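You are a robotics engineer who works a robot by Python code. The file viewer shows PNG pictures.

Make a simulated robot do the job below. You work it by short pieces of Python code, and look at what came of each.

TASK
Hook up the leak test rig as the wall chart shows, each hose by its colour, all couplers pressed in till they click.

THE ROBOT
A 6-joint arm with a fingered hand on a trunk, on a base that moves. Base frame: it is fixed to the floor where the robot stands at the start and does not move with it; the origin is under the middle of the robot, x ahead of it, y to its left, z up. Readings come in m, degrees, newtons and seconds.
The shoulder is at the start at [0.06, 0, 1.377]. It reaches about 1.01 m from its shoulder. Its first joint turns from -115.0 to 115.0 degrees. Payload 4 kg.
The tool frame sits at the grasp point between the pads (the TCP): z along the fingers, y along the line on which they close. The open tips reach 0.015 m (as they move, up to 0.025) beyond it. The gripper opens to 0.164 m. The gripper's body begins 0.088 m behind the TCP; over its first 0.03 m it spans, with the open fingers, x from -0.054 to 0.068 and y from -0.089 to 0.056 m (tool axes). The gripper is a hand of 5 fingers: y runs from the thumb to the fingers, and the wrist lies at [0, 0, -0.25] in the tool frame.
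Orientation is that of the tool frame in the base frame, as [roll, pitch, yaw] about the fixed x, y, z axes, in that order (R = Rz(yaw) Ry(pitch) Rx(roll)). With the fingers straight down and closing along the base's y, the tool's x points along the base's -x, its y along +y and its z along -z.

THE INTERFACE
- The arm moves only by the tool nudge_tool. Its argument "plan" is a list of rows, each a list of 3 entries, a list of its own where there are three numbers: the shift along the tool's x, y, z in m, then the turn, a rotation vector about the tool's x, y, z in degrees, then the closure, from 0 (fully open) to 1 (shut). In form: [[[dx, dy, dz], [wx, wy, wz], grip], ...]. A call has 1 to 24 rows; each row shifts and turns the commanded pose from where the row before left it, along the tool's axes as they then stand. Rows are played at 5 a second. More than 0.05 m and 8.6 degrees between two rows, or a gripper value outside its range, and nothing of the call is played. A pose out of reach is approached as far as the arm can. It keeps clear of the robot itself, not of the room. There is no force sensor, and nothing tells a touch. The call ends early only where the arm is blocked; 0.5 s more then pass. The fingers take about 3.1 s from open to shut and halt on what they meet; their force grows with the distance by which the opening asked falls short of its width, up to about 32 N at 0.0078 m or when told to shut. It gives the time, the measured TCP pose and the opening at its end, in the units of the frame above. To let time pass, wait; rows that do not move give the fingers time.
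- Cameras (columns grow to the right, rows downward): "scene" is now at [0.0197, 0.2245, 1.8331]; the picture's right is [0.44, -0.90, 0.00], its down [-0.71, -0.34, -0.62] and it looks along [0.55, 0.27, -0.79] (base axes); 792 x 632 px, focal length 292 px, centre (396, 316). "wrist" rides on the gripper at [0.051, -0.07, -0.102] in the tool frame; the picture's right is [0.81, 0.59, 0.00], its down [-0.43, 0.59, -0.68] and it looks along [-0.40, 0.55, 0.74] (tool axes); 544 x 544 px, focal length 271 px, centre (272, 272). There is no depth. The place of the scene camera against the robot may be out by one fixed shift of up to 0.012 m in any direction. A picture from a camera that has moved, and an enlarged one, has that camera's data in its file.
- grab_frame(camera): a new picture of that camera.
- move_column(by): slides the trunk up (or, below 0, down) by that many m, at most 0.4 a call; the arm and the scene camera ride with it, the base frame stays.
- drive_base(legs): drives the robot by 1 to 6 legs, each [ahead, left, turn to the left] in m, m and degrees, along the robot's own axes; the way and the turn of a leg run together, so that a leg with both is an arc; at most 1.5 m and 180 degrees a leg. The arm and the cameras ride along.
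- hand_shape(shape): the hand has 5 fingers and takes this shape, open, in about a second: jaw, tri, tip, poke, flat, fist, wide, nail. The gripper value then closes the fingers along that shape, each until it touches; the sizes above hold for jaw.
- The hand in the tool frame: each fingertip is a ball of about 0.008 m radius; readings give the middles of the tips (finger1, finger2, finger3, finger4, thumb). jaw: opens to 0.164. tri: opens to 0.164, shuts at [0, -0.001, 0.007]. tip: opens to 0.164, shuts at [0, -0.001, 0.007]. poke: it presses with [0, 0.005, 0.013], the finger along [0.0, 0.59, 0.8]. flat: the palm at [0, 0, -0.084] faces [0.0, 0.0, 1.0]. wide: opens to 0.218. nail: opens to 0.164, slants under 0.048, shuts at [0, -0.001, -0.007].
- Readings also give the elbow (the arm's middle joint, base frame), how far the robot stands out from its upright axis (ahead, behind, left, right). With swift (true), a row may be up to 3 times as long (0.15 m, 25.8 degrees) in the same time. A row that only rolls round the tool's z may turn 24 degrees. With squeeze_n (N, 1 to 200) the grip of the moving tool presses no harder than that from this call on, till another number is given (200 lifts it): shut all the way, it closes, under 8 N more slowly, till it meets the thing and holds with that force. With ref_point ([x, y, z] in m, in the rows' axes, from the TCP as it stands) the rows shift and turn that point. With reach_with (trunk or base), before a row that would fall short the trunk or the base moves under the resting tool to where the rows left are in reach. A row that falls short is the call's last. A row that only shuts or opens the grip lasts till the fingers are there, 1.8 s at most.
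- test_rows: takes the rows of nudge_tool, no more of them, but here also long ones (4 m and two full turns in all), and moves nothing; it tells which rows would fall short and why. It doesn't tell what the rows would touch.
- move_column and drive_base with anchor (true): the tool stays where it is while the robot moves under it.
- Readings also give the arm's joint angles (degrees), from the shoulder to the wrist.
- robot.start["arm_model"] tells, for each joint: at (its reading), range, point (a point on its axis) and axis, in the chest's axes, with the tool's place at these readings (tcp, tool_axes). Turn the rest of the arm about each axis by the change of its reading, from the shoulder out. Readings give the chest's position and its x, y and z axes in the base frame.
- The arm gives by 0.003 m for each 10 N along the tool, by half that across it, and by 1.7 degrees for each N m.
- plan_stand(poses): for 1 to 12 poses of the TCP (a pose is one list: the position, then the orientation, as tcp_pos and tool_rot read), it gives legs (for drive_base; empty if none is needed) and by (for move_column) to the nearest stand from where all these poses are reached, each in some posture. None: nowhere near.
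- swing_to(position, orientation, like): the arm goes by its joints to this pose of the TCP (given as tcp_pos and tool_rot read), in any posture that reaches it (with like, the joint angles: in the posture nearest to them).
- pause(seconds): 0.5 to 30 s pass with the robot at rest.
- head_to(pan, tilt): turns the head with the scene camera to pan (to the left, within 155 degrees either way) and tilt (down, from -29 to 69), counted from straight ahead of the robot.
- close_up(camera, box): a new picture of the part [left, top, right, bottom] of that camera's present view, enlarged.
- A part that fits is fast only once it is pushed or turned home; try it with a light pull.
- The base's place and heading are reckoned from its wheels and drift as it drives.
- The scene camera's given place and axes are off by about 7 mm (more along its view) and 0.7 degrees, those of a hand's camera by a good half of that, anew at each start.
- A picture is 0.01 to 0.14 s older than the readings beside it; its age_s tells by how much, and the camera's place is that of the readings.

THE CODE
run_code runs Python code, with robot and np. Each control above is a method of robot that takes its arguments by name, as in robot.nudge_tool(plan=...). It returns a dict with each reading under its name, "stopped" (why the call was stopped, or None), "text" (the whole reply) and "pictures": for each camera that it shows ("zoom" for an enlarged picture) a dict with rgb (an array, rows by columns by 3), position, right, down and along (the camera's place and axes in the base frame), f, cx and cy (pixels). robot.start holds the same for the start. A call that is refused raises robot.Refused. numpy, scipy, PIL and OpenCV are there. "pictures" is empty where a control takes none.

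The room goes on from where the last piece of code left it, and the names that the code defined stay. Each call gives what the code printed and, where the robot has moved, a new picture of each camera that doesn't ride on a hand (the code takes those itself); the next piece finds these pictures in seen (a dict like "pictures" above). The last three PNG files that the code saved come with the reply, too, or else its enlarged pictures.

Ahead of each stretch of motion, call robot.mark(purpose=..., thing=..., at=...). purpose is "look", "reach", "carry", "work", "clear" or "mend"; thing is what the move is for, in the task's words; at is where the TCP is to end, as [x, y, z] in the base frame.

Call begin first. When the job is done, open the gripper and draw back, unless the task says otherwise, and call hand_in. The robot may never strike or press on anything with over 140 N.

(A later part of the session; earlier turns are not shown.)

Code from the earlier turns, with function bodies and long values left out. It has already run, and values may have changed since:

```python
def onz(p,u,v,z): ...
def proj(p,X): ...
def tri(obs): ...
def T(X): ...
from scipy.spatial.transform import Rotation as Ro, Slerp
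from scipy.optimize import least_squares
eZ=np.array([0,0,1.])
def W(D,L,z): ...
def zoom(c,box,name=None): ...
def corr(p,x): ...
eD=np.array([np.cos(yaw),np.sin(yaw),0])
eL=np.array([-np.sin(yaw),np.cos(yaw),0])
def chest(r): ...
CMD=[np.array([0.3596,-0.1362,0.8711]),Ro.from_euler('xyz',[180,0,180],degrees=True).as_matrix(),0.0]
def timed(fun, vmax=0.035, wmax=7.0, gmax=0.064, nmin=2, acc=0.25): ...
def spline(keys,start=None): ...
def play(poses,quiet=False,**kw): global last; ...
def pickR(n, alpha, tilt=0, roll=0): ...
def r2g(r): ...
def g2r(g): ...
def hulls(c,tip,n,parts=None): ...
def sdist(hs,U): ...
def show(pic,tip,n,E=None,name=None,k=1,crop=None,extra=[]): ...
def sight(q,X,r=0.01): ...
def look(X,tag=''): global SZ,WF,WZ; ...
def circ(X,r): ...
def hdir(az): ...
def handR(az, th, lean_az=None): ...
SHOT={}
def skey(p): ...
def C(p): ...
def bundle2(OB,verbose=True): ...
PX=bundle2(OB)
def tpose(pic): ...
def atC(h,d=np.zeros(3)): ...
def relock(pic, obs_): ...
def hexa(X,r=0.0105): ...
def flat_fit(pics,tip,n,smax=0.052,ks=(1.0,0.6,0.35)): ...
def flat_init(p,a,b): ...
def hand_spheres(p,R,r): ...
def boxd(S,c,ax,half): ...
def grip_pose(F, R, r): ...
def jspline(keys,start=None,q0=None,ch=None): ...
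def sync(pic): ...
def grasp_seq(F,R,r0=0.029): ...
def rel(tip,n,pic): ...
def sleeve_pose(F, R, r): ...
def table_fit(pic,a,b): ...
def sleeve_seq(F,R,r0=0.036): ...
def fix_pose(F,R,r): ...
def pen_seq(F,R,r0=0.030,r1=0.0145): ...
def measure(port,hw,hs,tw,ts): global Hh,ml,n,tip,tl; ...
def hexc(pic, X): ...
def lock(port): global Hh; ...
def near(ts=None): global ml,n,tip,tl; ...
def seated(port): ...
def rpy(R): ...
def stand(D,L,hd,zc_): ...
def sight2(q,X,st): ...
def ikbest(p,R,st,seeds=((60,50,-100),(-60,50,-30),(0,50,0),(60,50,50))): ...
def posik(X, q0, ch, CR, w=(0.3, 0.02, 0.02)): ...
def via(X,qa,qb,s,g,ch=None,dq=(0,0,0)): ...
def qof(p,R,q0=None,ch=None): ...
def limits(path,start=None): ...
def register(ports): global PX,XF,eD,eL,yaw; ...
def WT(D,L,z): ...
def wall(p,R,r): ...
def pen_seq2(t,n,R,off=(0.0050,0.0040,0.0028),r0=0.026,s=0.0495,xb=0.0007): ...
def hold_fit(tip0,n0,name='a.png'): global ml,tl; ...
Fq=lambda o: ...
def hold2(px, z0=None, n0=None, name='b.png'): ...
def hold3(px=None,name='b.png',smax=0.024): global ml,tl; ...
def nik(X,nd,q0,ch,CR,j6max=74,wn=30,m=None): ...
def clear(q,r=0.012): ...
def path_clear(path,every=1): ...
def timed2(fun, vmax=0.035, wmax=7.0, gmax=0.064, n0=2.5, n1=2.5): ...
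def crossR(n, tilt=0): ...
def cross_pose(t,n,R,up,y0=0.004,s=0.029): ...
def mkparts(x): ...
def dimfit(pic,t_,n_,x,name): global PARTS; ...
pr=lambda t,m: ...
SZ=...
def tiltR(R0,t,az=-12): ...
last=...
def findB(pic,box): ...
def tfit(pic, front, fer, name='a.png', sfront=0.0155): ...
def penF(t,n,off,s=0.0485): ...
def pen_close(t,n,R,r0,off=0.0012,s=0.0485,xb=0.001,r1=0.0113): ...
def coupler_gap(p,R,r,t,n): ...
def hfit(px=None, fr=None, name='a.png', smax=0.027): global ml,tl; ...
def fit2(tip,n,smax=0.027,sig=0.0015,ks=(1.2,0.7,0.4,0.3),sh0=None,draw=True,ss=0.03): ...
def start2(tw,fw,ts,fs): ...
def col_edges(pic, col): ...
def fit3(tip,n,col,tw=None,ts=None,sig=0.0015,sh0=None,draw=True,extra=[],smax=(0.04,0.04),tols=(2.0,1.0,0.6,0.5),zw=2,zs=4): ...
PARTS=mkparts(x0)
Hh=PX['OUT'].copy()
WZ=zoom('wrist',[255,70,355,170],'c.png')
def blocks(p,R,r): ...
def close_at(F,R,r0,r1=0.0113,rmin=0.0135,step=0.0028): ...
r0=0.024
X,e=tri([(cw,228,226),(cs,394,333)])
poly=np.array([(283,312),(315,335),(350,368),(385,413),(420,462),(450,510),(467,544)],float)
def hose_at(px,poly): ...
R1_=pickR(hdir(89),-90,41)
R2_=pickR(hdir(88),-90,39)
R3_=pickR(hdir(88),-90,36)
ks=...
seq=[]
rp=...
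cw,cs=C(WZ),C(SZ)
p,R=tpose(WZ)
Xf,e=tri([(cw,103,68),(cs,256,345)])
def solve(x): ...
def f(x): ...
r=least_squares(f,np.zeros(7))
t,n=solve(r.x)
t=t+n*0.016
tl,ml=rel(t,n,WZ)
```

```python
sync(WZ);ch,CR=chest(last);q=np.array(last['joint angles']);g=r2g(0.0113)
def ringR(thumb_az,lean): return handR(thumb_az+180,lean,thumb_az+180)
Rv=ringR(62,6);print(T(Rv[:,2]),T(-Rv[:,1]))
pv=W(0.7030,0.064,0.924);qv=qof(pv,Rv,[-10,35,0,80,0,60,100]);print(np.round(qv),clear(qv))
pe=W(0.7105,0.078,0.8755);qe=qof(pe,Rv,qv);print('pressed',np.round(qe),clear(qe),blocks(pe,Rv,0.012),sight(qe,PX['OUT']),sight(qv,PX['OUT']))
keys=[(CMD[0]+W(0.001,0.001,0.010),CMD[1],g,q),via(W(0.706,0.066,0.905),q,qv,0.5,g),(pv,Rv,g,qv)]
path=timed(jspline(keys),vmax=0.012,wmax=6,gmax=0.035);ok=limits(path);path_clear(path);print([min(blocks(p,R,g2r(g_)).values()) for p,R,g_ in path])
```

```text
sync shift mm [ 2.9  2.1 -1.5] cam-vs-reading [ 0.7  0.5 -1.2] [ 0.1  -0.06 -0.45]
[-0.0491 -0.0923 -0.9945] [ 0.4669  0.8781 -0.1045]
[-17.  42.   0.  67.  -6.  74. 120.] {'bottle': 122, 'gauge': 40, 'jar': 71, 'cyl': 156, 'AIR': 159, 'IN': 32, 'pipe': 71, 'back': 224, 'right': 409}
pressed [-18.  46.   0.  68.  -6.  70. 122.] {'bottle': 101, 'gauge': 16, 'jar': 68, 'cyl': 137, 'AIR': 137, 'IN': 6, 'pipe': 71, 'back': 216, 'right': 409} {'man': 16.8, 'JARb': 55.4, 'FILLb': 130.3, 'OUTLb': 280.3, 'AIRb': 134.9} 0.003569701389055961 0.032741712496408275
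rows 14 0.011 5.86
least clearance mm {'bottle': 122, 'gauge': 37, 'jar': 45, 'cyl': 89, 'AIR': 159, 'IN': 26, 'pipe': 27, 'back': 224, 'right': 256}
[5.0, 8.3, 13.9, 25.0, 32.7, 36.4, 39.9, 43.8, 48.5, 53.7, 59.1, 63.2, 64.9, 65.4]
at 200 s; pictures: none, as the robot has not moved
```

```python
Rv=ringR(52,4);pv=W(0.7015,0.066,0.924);qv=qof(pv,Rv,qv);qe=qof(pe,Rv,qv);print(np.round(qv),clear(qv),clear(qe),sight(qe,PX['OUT']))
keys=[(CMD[0]+W(0.001,0.001,0.010),CMD[1],g,q),via(W(0.706,0.066,0.905),q,qv,0.5,g),(pv,Rv,g,qv)]
path=timed(jspline(keys),vmax=0.012,wmax=6,gmax=0.035);ok=limits(path);path_clear(path)
robot.mark(purpose='carry',thing='blue hose coupler to OUT',at=[float(x) for x in pv])
play(path,squeeze_n=8);print(last['fingertips']);look(PX['OUT']+eZ*0.02)
```

```text
[-16.  41.   0.  68.  -3.  73. 129.] {'bottle': 138, 'gauge': 37, 'jar': 69, 'cyl': 160, 'AIR': 164, 'IN': 33, 'pipe': 68, 'back': 220, 'right': 407} {'bottle': 119, 'gauge': 14, 'jar': 62, 'cyl': 139, 'AIR': 141, 'IN': 9, 'pipe': 74, 'back': 211, 'right': 409} 0.004752680225664626
rows 15 0.011 5.69
least clearance mm {'bottle': 138, 'gauge': 38, 'jar': 45, 'cyl': 89, 'AIR': 164, 'IN': 26, 'pipe': 27, 'back': 220, 'right': 256}
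t 203.1 tcp [0.7014 0.0648 0.9251] err mm [-0.1 -1.2  1.1] deg [ 0.    0.22 -0.3 ] gap 0.0067 q [-15.8, 40.5, 0.0, 69.0, -3.4, 72.7, 128.1] chest [-0.0298, 0.0983, 1.0314]
 tips r [12.5 12.2 11.  12.9 11.8] z [6.8 7.3 7.2 7.  6.8] az [ -16.   46.  126. -163.  -87.]
[[0.012, -0.0035, 0.0068], [0.0085, 0.0088, 0.0073], [-0.0065, 0.0089, 0.0072], [-0.0124, -0.0037, 0.007], [0.0006, -0.0118, 0.0068]]
at 203 s; pictures: scene, a.png, b.png, c.png
```

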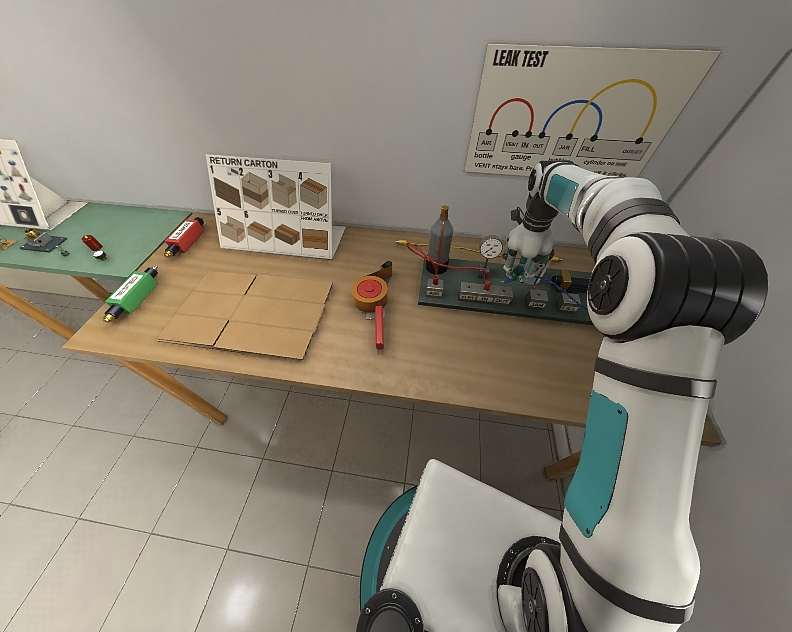

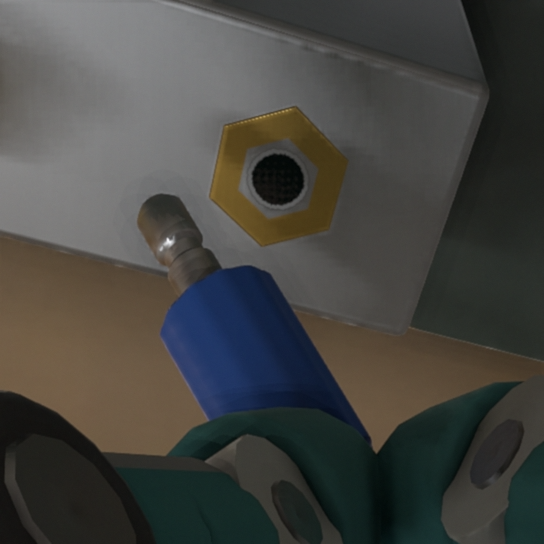

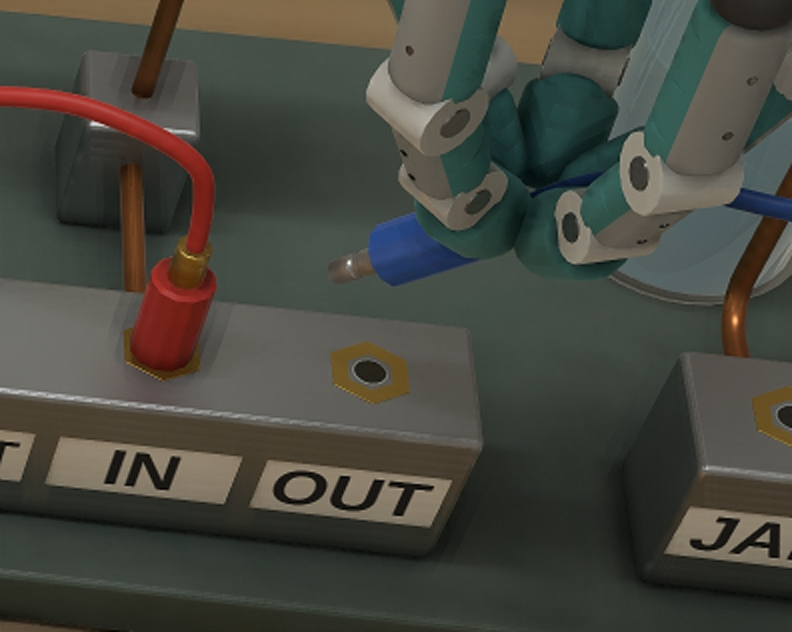

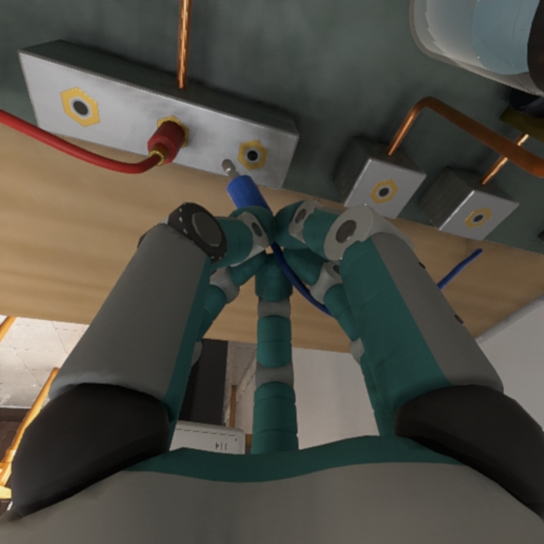

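```python
lock('OUT');sync(WZ)
t,n,sh=start2((158,208),(208,294),(334,272),(380,259));print(T(t),T(n),T(sh))
t,n,sh=fit3(t,n,'blue',(160,212),(335,271),sh0=sh*0,sig=0.0005,extra=[circ(Hh,0.0035),hexa(Hh)]);tl,ml=rel(t,n,WZ);print('ferrule end in tool',np.round((tl-ml*0.052)*1000,1),'tip-hole',T(t-Hh)*1000)
```

```text
[ 0.1 -0.1 -0. ] 72 [ 0.9 -2.1 -0.8] 10 
sync shift mm [ 2.9 -1.7  0.8] cam-vs-reading [ 3.  -0.5 -0.3] [-0.08 -0.26  0.3 ]
[0.7197 0.0942 0.8662] [ 0.3305  0.5682 -0.7536] [-0.0003 -0.0012  0.0001]
tip [0.7199 0.0944 0.8661] axis [ 0.3085  0.5656 -0.7648] scene shift [-0.1 -1.  -0.2] [152, 72] [0.06 0.01]
tip in tool [ -6.4 -37.3  56.2] theta 43.8 side -6.0
  finger 1 behind tip 60.6 lateral 12.1 toward palm 9.7 dist 15.5
  finger 2 behind tip 68.4 lateral 7.8 toward palm 0.5 dist 7.8
  finger 3 behind tip 66.9 lateral -7.2 toward palm 0.5 dist 7.2
  finger 4 behind tip 57.8 lateral -12.1 toward palm 9.7 dist 15.6
  finger 5 behind tip 53.7 lateral 1.4 toward palm 15.7 dist 15.8
ferrule end in tool [-0.9 -1.5 18.8] tip-hole [ 9.3 16.  23.6]
at 203 s; pictures: a.png, b.png
```

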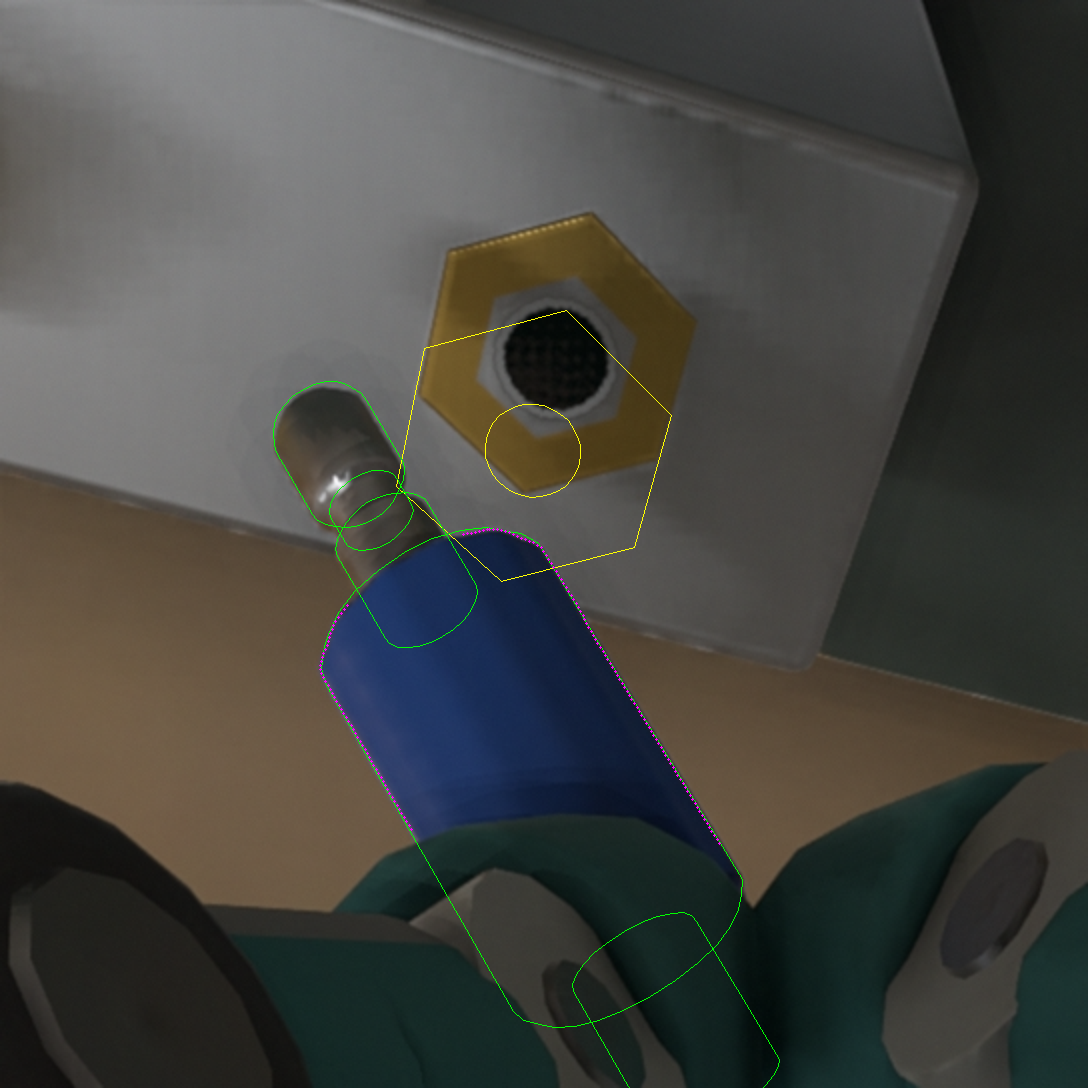

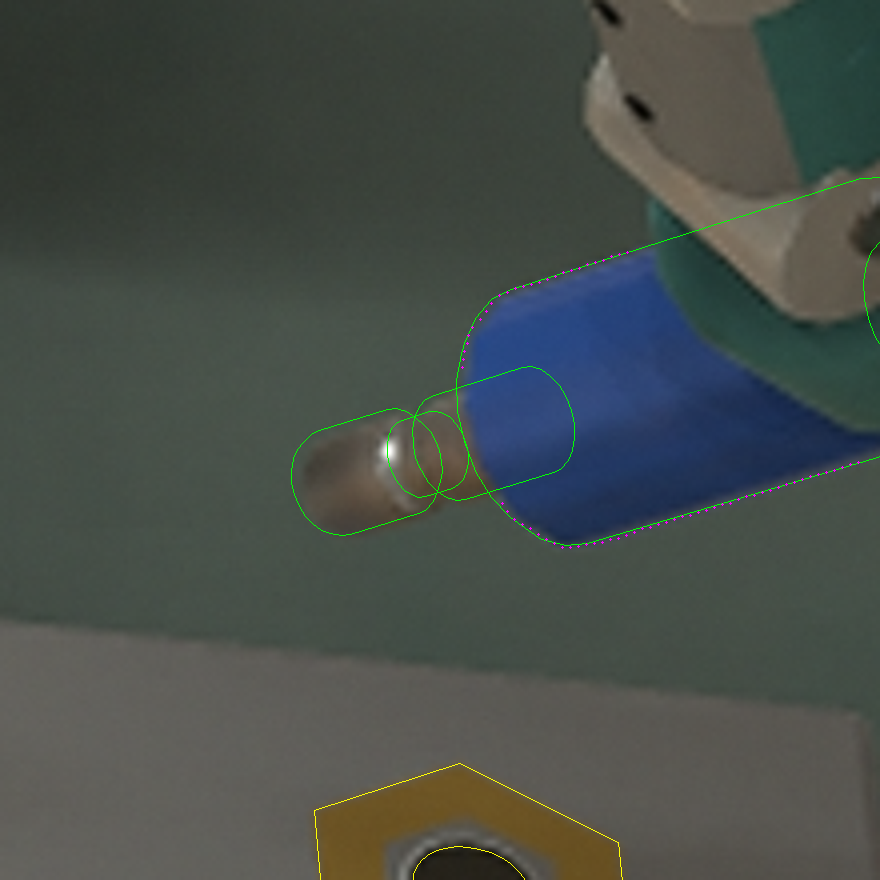

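```python
def relock2(pic,X,u,v):
    # shift this shot's camera sideways only, so that the point X is seen at (u,v)
    k=skey(pic);SHOT.pop(k,None);c=C(pic)
    SHOT[k]=least_squares(lambda x:np.r_[proj(corr(c,x),X)-[u,v],x[:3]/0.0005,x[3:]/0.005],np.zeros(6),x_scale=0.001).x;return np.round(SHOT[k][3:]*1000,1)
def lock2(port,hw=None,hs=None):
    global Hh
    Hh=PX[port].copy()
    for pic,h in ((SZ,hs),(WZ,hw)):
        if h is not None: relock2(pic,Hh,*h)
        h,m=hexc(pic,Hh);print(relock2(pic,Hh,*h),m,end=' ')
    print()
lock2('OUT',(278,179));sync(WZ)
t,n,sh=start2((158,208),(208,294),(334,272),(380,259));print(T(t),T(n),T(sh))
t,n,sh=fit3(t,n,'blue',(160,212),(335,271),sh0=sh*0,sig=0.0005,extra=[circ(Hh,0.0035),hexa(Hh)],zs=3);tl,ml=rel(t,n,WZ);print('ferrule end in tool',np.round((tl-ml*0.052)*1000,1),'tip-hole',T(t-Hh)*1000)
```

```text
[ 0.2 -0.2 -0.1] 72 [-0.9  3.5  1.5] 72 
sync shift mm [-6.   0.3  2.5] cam-vs-reading [-3.  -0.3  2.2] [-0.02  0.08 -0.01]
[0.7147 0.0944 0.871 ] [ 0.3267  0.568  -0.7554] [ 0.      0.0001 -0.    ]
tip [0.7148 0.0947 0.8705] axis [ 0.3056  0.5636 -0.7674] scene shift [0.1 0.2 0.1] [152, 71] [0.15 0.04]
tip in tool [ -5.7 -37.8  54.2] theta 43.5 side -6.1
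  finger 1 behind tip 59.6 lateral 11.5 toward palm 7.8 dist 13.9
  finger 2 behind tip 67.3 lateral 7.1 toward palm -1.4 dist 7.3
  finger 3 behind tip 65.8 lateral -7.8 toward palm -1.4 dist 7.9
  finger 4 behind tip 56.7 lateral -12.8 toward palm 7.8 dist 15.0
  finger 5 behind tip 52.7 lateral 0.7 toward palm 13.8 dist 13.9
ferrule end in tool [-0.2 -2.2 16.8] tip-hole [ 4.2 16.4 28. ]
at 203 s; pictures: a.png, b.png
```

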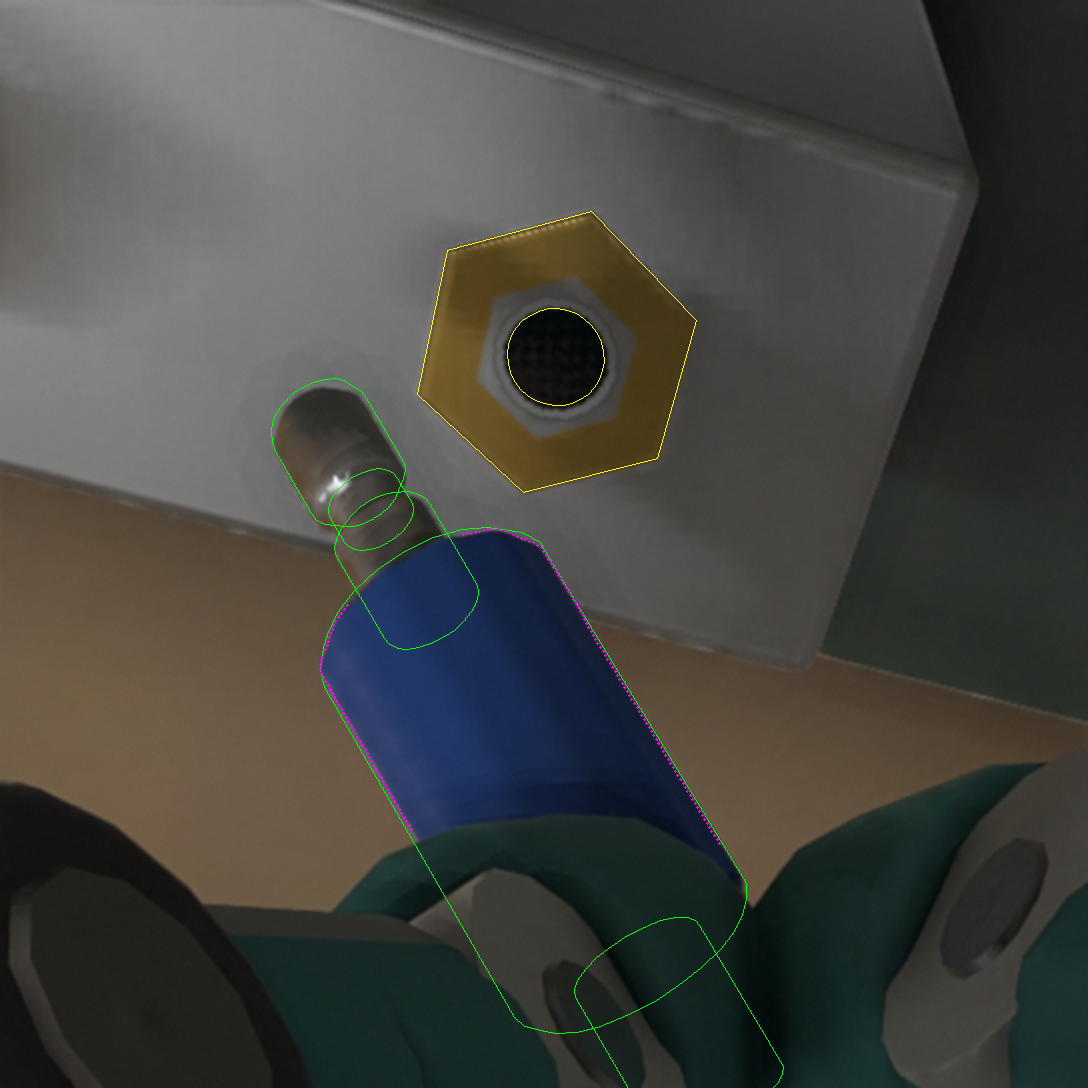

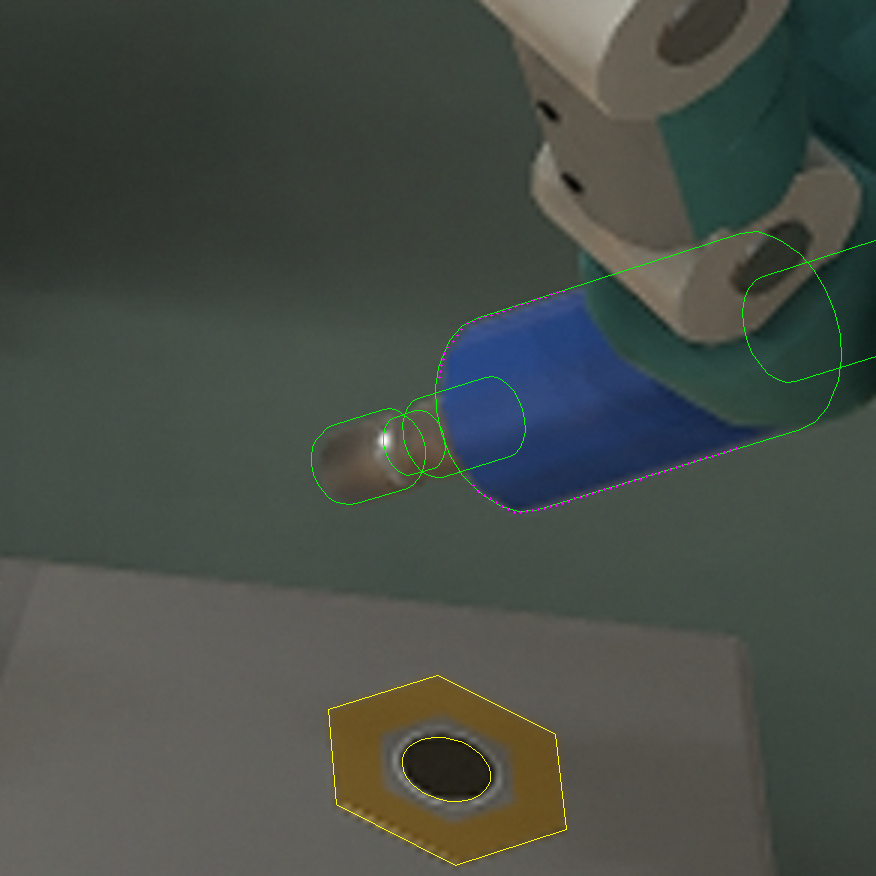

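```python
def refit(col,port,tw=None,ts=None,hw=None,zs=5,tols=(2.5,1.2,0.6,0.5)):
    # after a small move: lock on the port and fit the held coupler again
    global t,n,tl,ml
    p,R=CMD[0],CMD[1];k=skey(WZ);SHOT.pop(k,None)
    if hw is None:
        c=C(WZ);p0,R0=tpose(WZ);hw=proj(c,p0+R0@(R.T@(PX[port]-p)))
    lock2(port,hw);sync(WZ);p,R=tpose(WZ)
    t,n,sh=fit3(p+R@tl,R@ml,col,tw,ts,sig=0.0004,extra=[circ(Hh,0.0035),hexa(Hh)],zs=zs,tols=tols);tl,ml=rel(t,n,WZ)
    print('tip-hole',T(t-Hh)*1000,'ball-hole',T(t-n*0.0032-Hh)*1000,'tilt',round(np.degrees(np.arccos(-n[2])),1),'ferrule end in tool',np.round((tl-ml*0.052)*1000,1))
d=Hh+eZ*0.0052-(t-n*0.0032)
path=timed(spline([(CMD[0]+d*np.array([0.9,0.9,0.5]),CMD[1],CMD[2]),(CMD[0]+d,CMD[1],CMD[2])]),vmax=0.009);path_clear(path)
robot.mark(purpose='carry',thing='blue hose coupler to OUT',at=[float(x) for x in path[-1][0]])
play(path);look(Hh+eZ*0.012);refit('blue','OUT')
```

```text
least clearance mm {'bottle': 141, 'gauge': 41, 'jar': 58, 'cyl': 140, 'AIR': 166, 'IN': 35, 'pipe': 56, 'back': 223, 'right': 397}
t 205.0 tcp [0.6989 0.0497 0.8982] err mm [ 3.7 -0.3 -3.8] deg [ 0.03  0.01 -0.13] gap 0.0062 q [-14.7, 41.4, 0.0, 71.3, -3.5, 69.4, 127.1] chest [-0.0298, 0.0982, 1.0314]
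 tips r [12.5 10.6 11.6 12.9 11.8] z [6.8 6.8 7.  7.  6.8] az [ -16.   53.  132. -163.  -87.]
[ 0.1 -0.2 -0. ] 55 [-2.   3.5  1.1] 61 
sync shift mm [ 0.4  1.2 -0.7] cam-vs-reading [-3.3  1.5  3.1] [0.01 0.03 0.08]
tip [0.7123 0.0808 0.8438] axis [ 0.3113  0.5438 -0.7793] scene shift [0.  0.2 0. ] [153, 69] [ 0.06 -0.  ]
tip in tool [ -5.1 -37.6  55. ] theta 42.6 side -5.0
  finger 1 behind tip 59.8 lateral 11.9 toward palm 7.5 dist 14.0
  finger 2 behind tip 67.4 lateral 5.6 toward palm -1.3 dist 5.7
  finger 3 behind tip 66.1 lateral -8.5 toward palm -1.6 dist 8.6
  finger 4 behind tip 57.4 lateral -12.4 toward palm 7.5 dist 14.5
  finger 5 behind tip 53.2 lateral 1.0 toward palm 13.6 dist 13.6
tip-hole [1.7 2.5 1.3] ball-hole [0.7 0.7 3.8] tilt 38.8 ferrule end in tool [-0.5 -2.5 16.8]
at 205 s; pictures: scene, c.png, a.png, b.png
```

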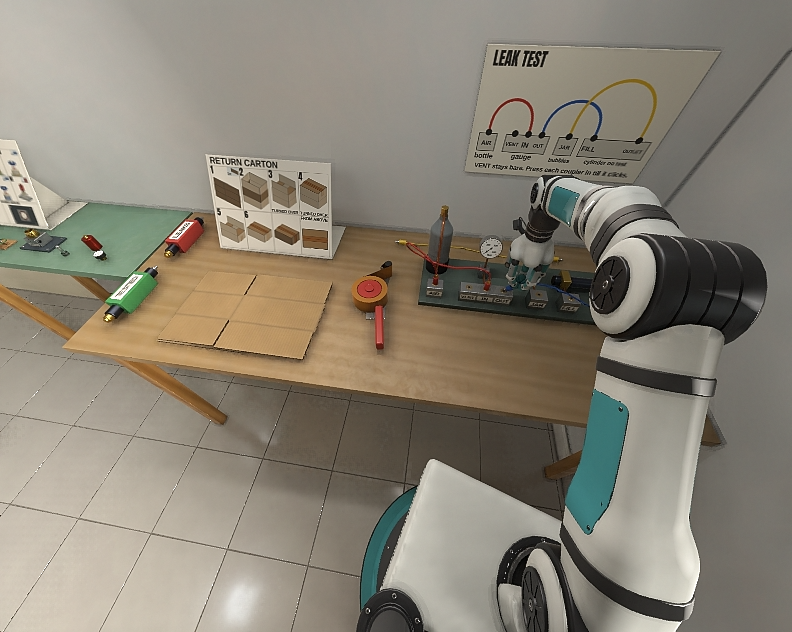

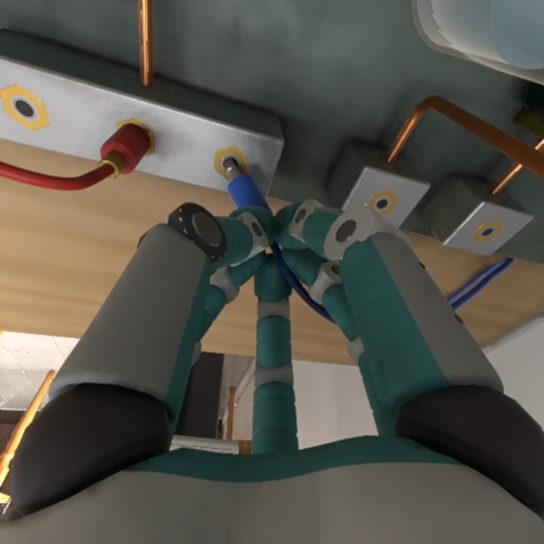

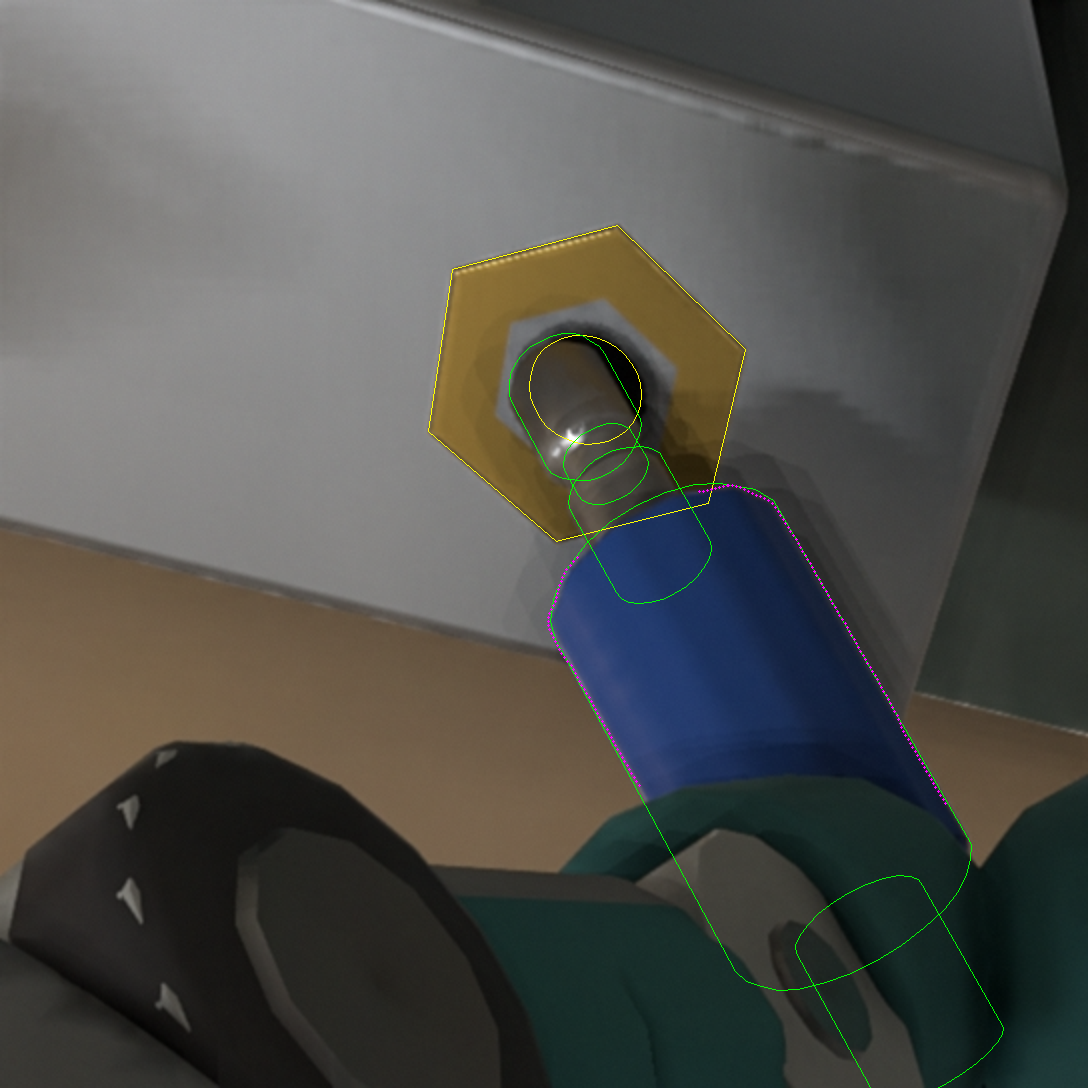

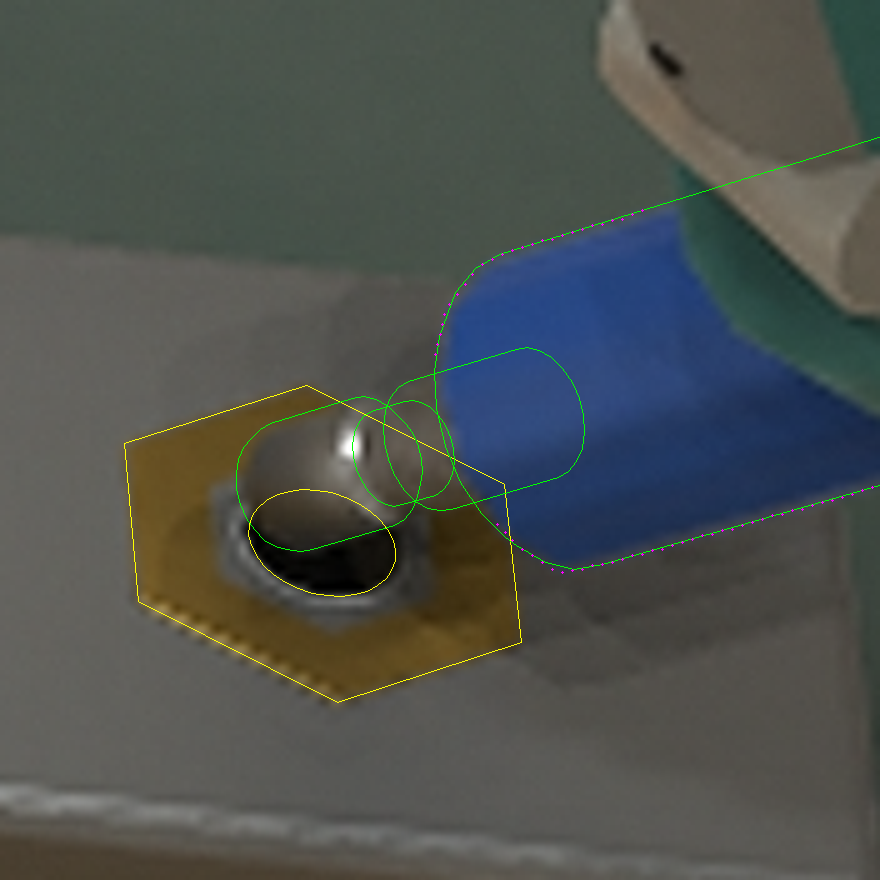

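```python
def swing(d0,shrink,end_off,nrow=8,Rend=None):
    # seat the tip by d0, then take the ring of fingertips on an arc to above the hole
    R=CMD[1];k=np.array([0,0,0.007]);Q0=CMD[0]+R@k+d0-Hh;L0=np.linalg.norm(Q0);u0=Q0/L0;Q1=np.array(end_off)+eZ*np.sqrt((L0-shrink)**2-np.dot(end_off,end_off));u1=Q1/np.linalg.norm(Q1)
    out=[(CMD[0]+d0*0.5,R,CMD[2]),(CMD[0]+d0,R,CMD[2])];sl=Slerp([0,1],Ro.from_matrix(np.array([R,R if Rend is None else Rend])))
    for s in np.linspace(0,1,nrow+1)[1:]:
        s=0.5*s+0.5*(3*s*s-2*s**3);u=u0*(1-s)+u1*s;u/=np.linalg.norm(u);Rs=sl(s).as_matrix();out.append((Hh+u*(L0-shrink*s**0.7)-Rs@k,Rs,CMD[2]))
    print('radius',round(L0*1000,1),'start angle',round(np.degrees(np.arccos(u0[2])),1));return out
path=swing(W(-0.0008,-0.0009,-0.0042),0.0055,-hdir(58)*0.002);limits(path);path_clear(path)
robot.mark(purpose='work',thing='blue hose coupler: stand it up in OUT',at=[float(x) for x in path[-1][0]])
play(path);print(last['fingertips']);look(Hh+eZ*0.014)
```

```text
radius 57.8 start angle 34.5
rows 10 0.005 0.0
least clearance mm {'bottle': 121, 'gauge': 19, 'jar': 58, 'cyl': 138, 'AIR': 147, 'IN': 16, 'pipe': 57, 'back': 212, 'right': 397}
t 207.3 tcp [0.7143 0.0764 0.9028] err mm [ 4.5 -0.6  1.1] deg [ 0.12  0.13 -0.03] gap 0.0062 q [-16.9, 43.9, 0.0, 66.5, -3.4, 71.7, 129.1] chest [-0.0302, 0.0982, 1.0314]
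 tips r [12.5 10.5 12.  12.9 11.8] z [6.8 6.9 5.8 7.  6.8] az [ -16.   51.  126. -163.  -87.]
[[0.012, -0.0035, 0.0068], [0.0066, 0.0082, 0.0069], [-0.007, 0.0098, 0.0058], [-0.0124, -0.0037, 0.007], [0.0006, -0.0118, 0.0068]]
at 207 s; pictures: scene, a.png, b.png, c.png
```

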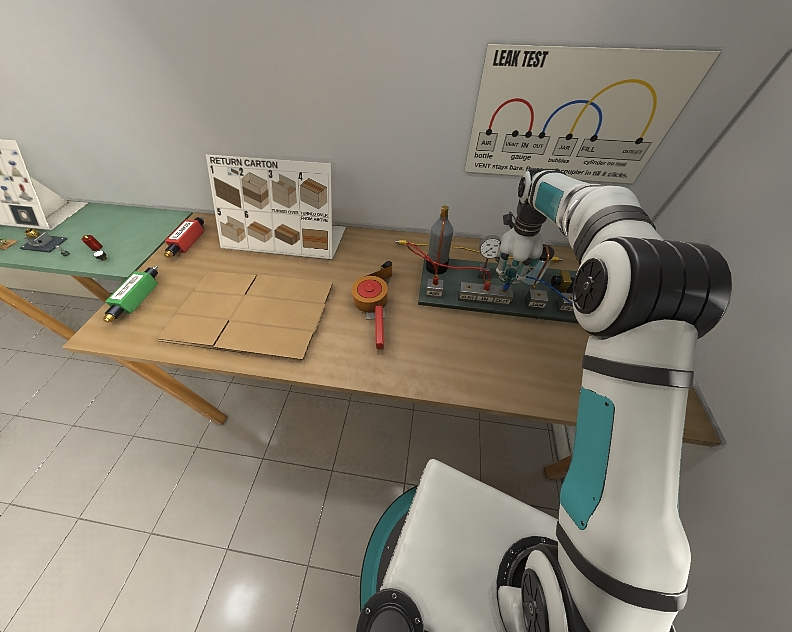

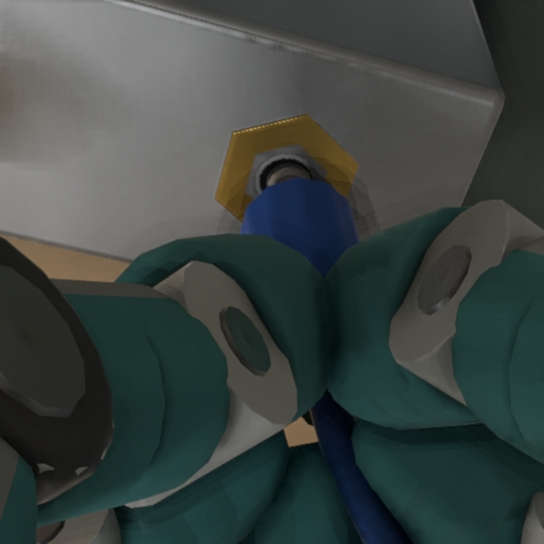

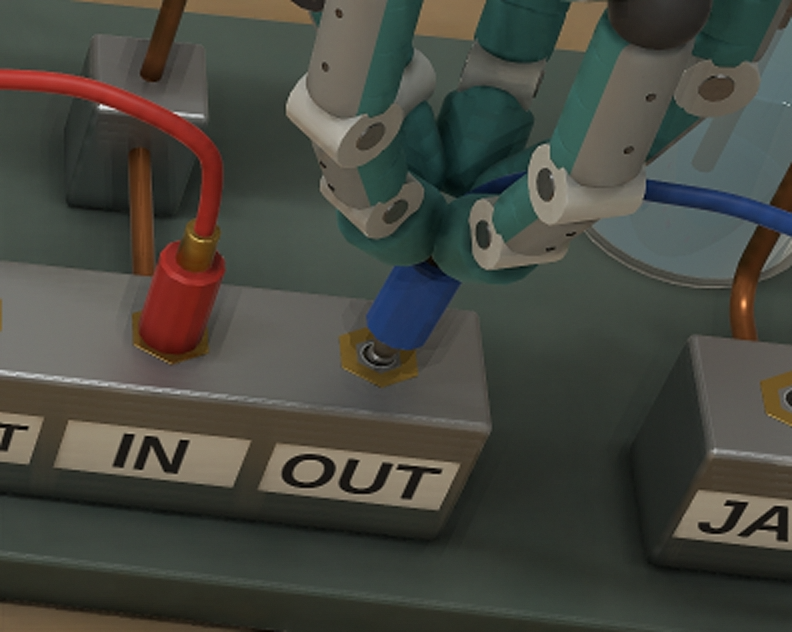

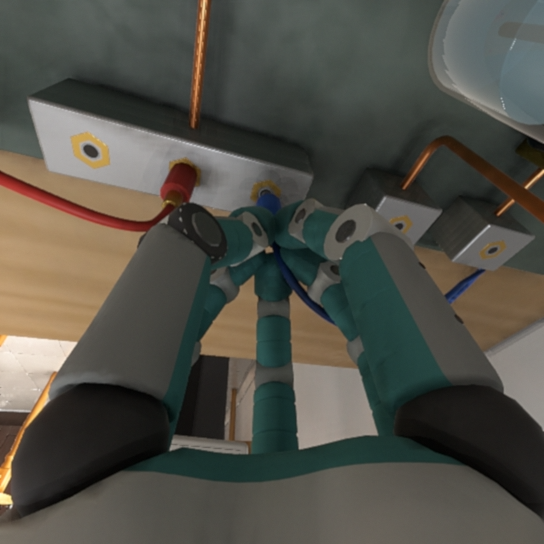

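```python
def inhole(col,port,hw=None,hs=None,depth=0.005,zs=5):
    # coupler standing in the port: fit its tilt and depth from the sleeve's outline
    global t,n,tl,ml
    lock2(port,hw,hs);sync(WZ);cw,cs=C(WZ),C(SZ);A=[col_edges(WZ,col),col_edges(SZ,col)];sl=PARTS[3:4];x=np.array([0,0,depth*1000,0,0.])
    def un(x): m=-eZ+(eD*x[3]+eL*x[4])/57.3;m/=np.linalg.norm(m);return Hh+(eD*x[0]+eL*x[1])/1000+m*x[2]/1000,m
    for tol in (4,2,1,0.6):
        t,n=un(x);sc=[c['f']/((t-c['position'])@c['along'])/1000 for c in (cw,cs)]
        Es=[P_[(np.abs(sdist(hulls(c,t,n,sl),P_))/s_<tol)&((P_-proj(c,t))@(proj(c,t-n*0.036)-proj(c,t))<np.sum((proj(c,t-n*0.036)-proj(c,t))**2))] for c,P_,s_ in zip((cw,cs),A,sc)]
        x=least_squares(lambda x:np.r_[np.concatenate([(sdist(hulls(c,*un(x),sl),E_)/s_+0.08)/0.25 for c,E_,s_ in zip((cw,cs),Es,sc) if len(E_)]),np.repeat(x[:2]/0.3,6),x[3:]/20],x,loss='soft_l1').x
    t,n=un(x);p,R=tpose(WZ);tl,ml=R.T@(t-p),R.T@n;ring=p+R@np.mean(last['fingertips'],0)
    print('depth %.1f  offset %.1f %.1f  top leans D %.1f L %.1f deg'%(x[2],x[0],x[1],-x[3],-x[4]),[len(e) for e in Es],'ring-hole',T(ring-Hh)*1000,'ring-sleeve rear',T(ring-(t-n*0.042))*1000)
    show(WZ,t,n,Es[0],'a.png',2,extra=[hexa(Hh)]);u,v=proj(cs,Hh+eZ*0.015).astype(int);w=440//zs;show(SZ,t,n,Es[1],'b.png',zs,(u-w,v-w,u+w,v+w),extra=[hexa(Hh)]);return x,ring
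x,ring=inhole('blue','OUT',(287,183));print(last['tcp_pos'])
```

```text
[ 0.1 -0.3 -0.1] 56 [-2.4  4.6  1.3] 48 
sync shift mm [ 1.  -0.7  2.9] cam-vs-reading [-3.4 -0.   1.8] [-0.   -0.18  0.02]
depth 5.3  offset -0.1 -0.2  top leans D -0.8 L -5.4 deg [82, 85] ring-hole [ 0.1 -2.2 55.5] ring-sleeve rear [ 0.7  1.4 19. ]
[0.6618, 0.2794, 0.9028]
at 207 s; pictures: a.png, b.png
```

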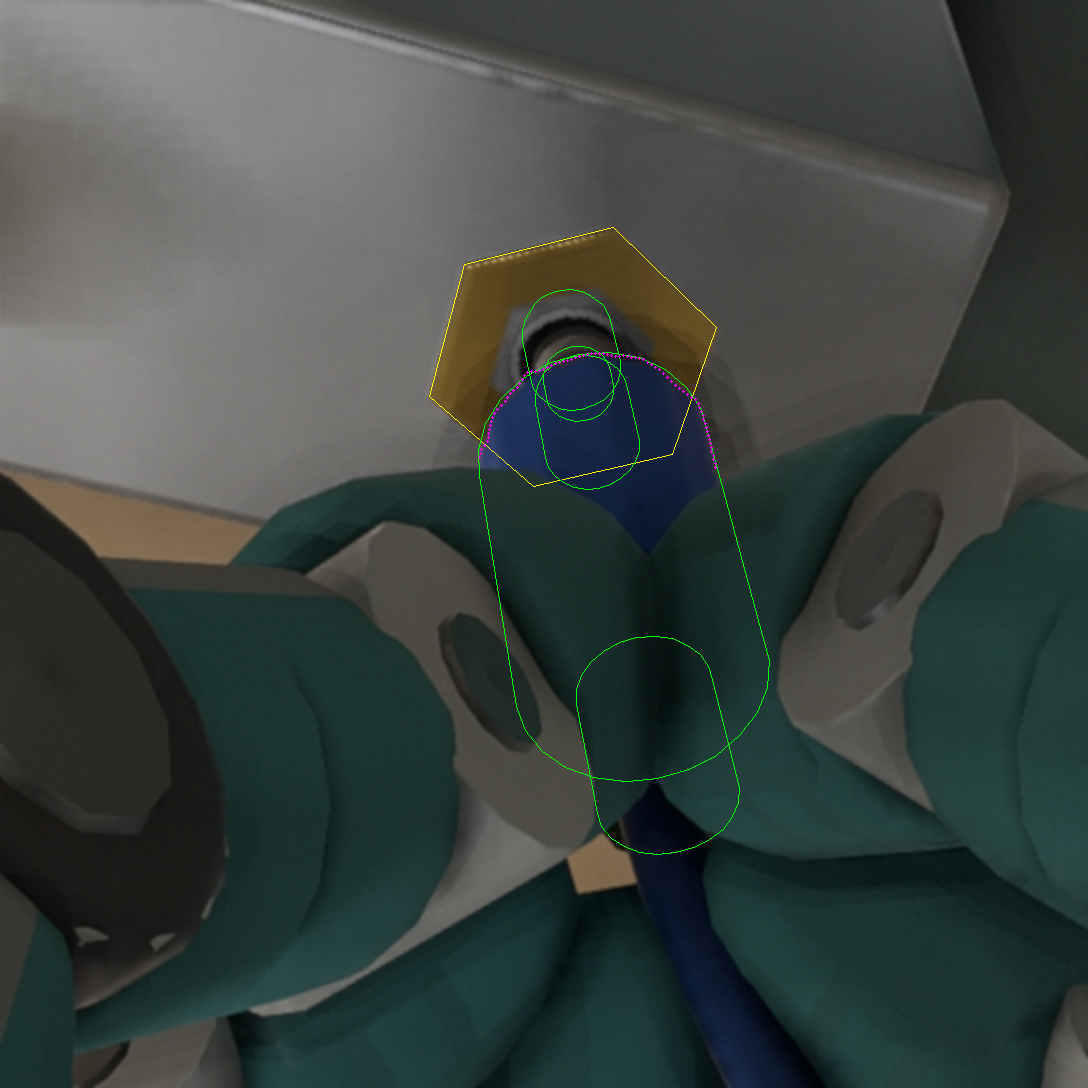

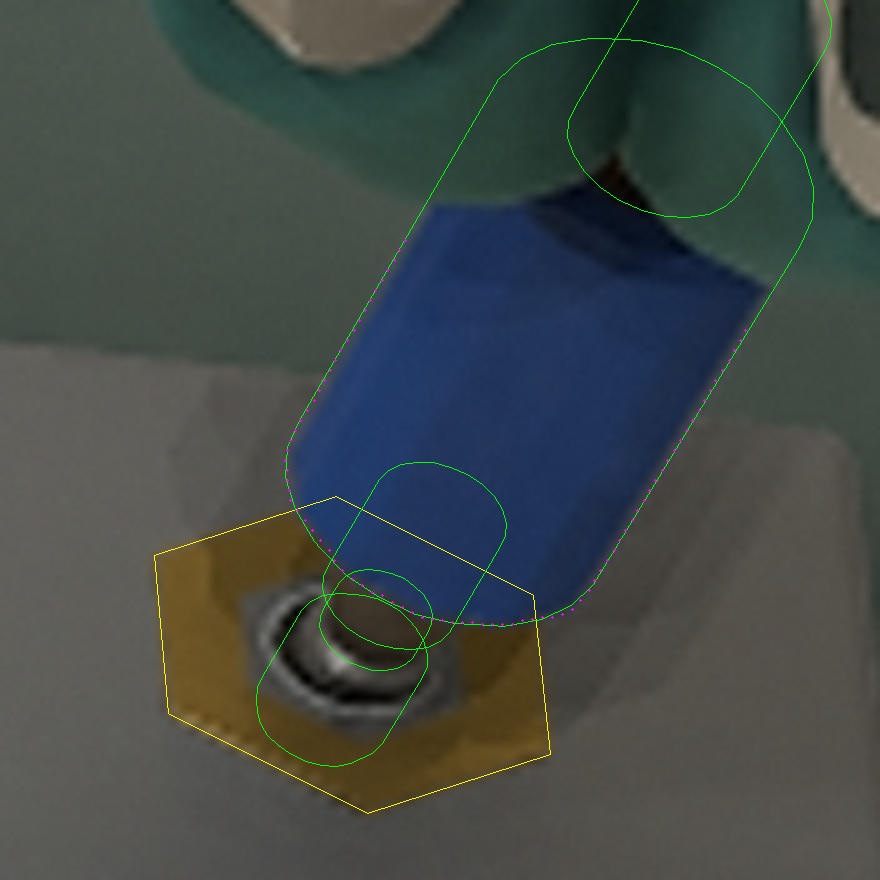

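```python
def ring_to(h,dD=0.0,dL=0.0): return CMD[0]+(Hh+W(dD,dL,h)-ring)
p1=ring_to(0.050,0.0004,0.0008);p2=ring_to(0.039,0.0003,0.0005)
path=timed(spline([(p1,CMD[1],CMD[2]),(p2,CMD[1],CMD[2])]),vmax=0.005)+[(p2,CMD[1],1.0)];path_clear(path)
robot.mark(purpose='work',thing='blue hose coupler: press it into OUT',at=[float(x) for x in p2])
play(path,squeeze_n=20);print(last['fingertips']);look(Hh+eZ*0.014)
x,ring=inhole('blue','OUT',None,depth=0.011)
```

```text
least clearance mm {'bottle': 117, 'gauge': 15, 'jar': 64, 'cyl': 147, 'AIR': 142, 'IN': 10, 'pipe': 74, 'back': 211, 'right': 410}
t 209.6 tcp [0.7127 0.0796 0.887 ] err mm [ 1.7  0.5 -1.2] deg [ 0.26 -0.14 -0.03] gap 0.0001 q [-17.1, 44.7, 0.0, 67.4, -3.2, 69.9, 129.3] chest [-0.0302, 0.0983, 1.0313]
 tips r [ 8.4 10.1  9.2  8.4  7.2] z [8.4 6.1 5.2 7.3 6.7] az [ -12.   55.  126. -174.  -89.]
[[0.0082, -0.0018, 0.0084], [0.0058, 0.0083, 0.0061], [-0.0054, 0.0074, 0.0052], [-0.0084, -0.0009, 0.0073], [0.0001, -0.0072, 0.0067]]
[ 0.1 -0.2 -0.1] 47 [ 0.3 -0.1 -0. ] 7 
sync shift mm [ 3.5  0.1 -2. ] cam-vs-reading [ 1.8 -0.4 -0.9] [ 0.35 -0.01 -0.07]
depth 16.0  offset 2.3 -0.8  top leans D 10.2 L -6.8 deg [70, 57] ring-hole [ 3.1 -0.5 37. ] ring-sleeve rear [-3.8  3.4 11.5]
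at 210 s; pictures: scene, c.png, a.png, b.png
```

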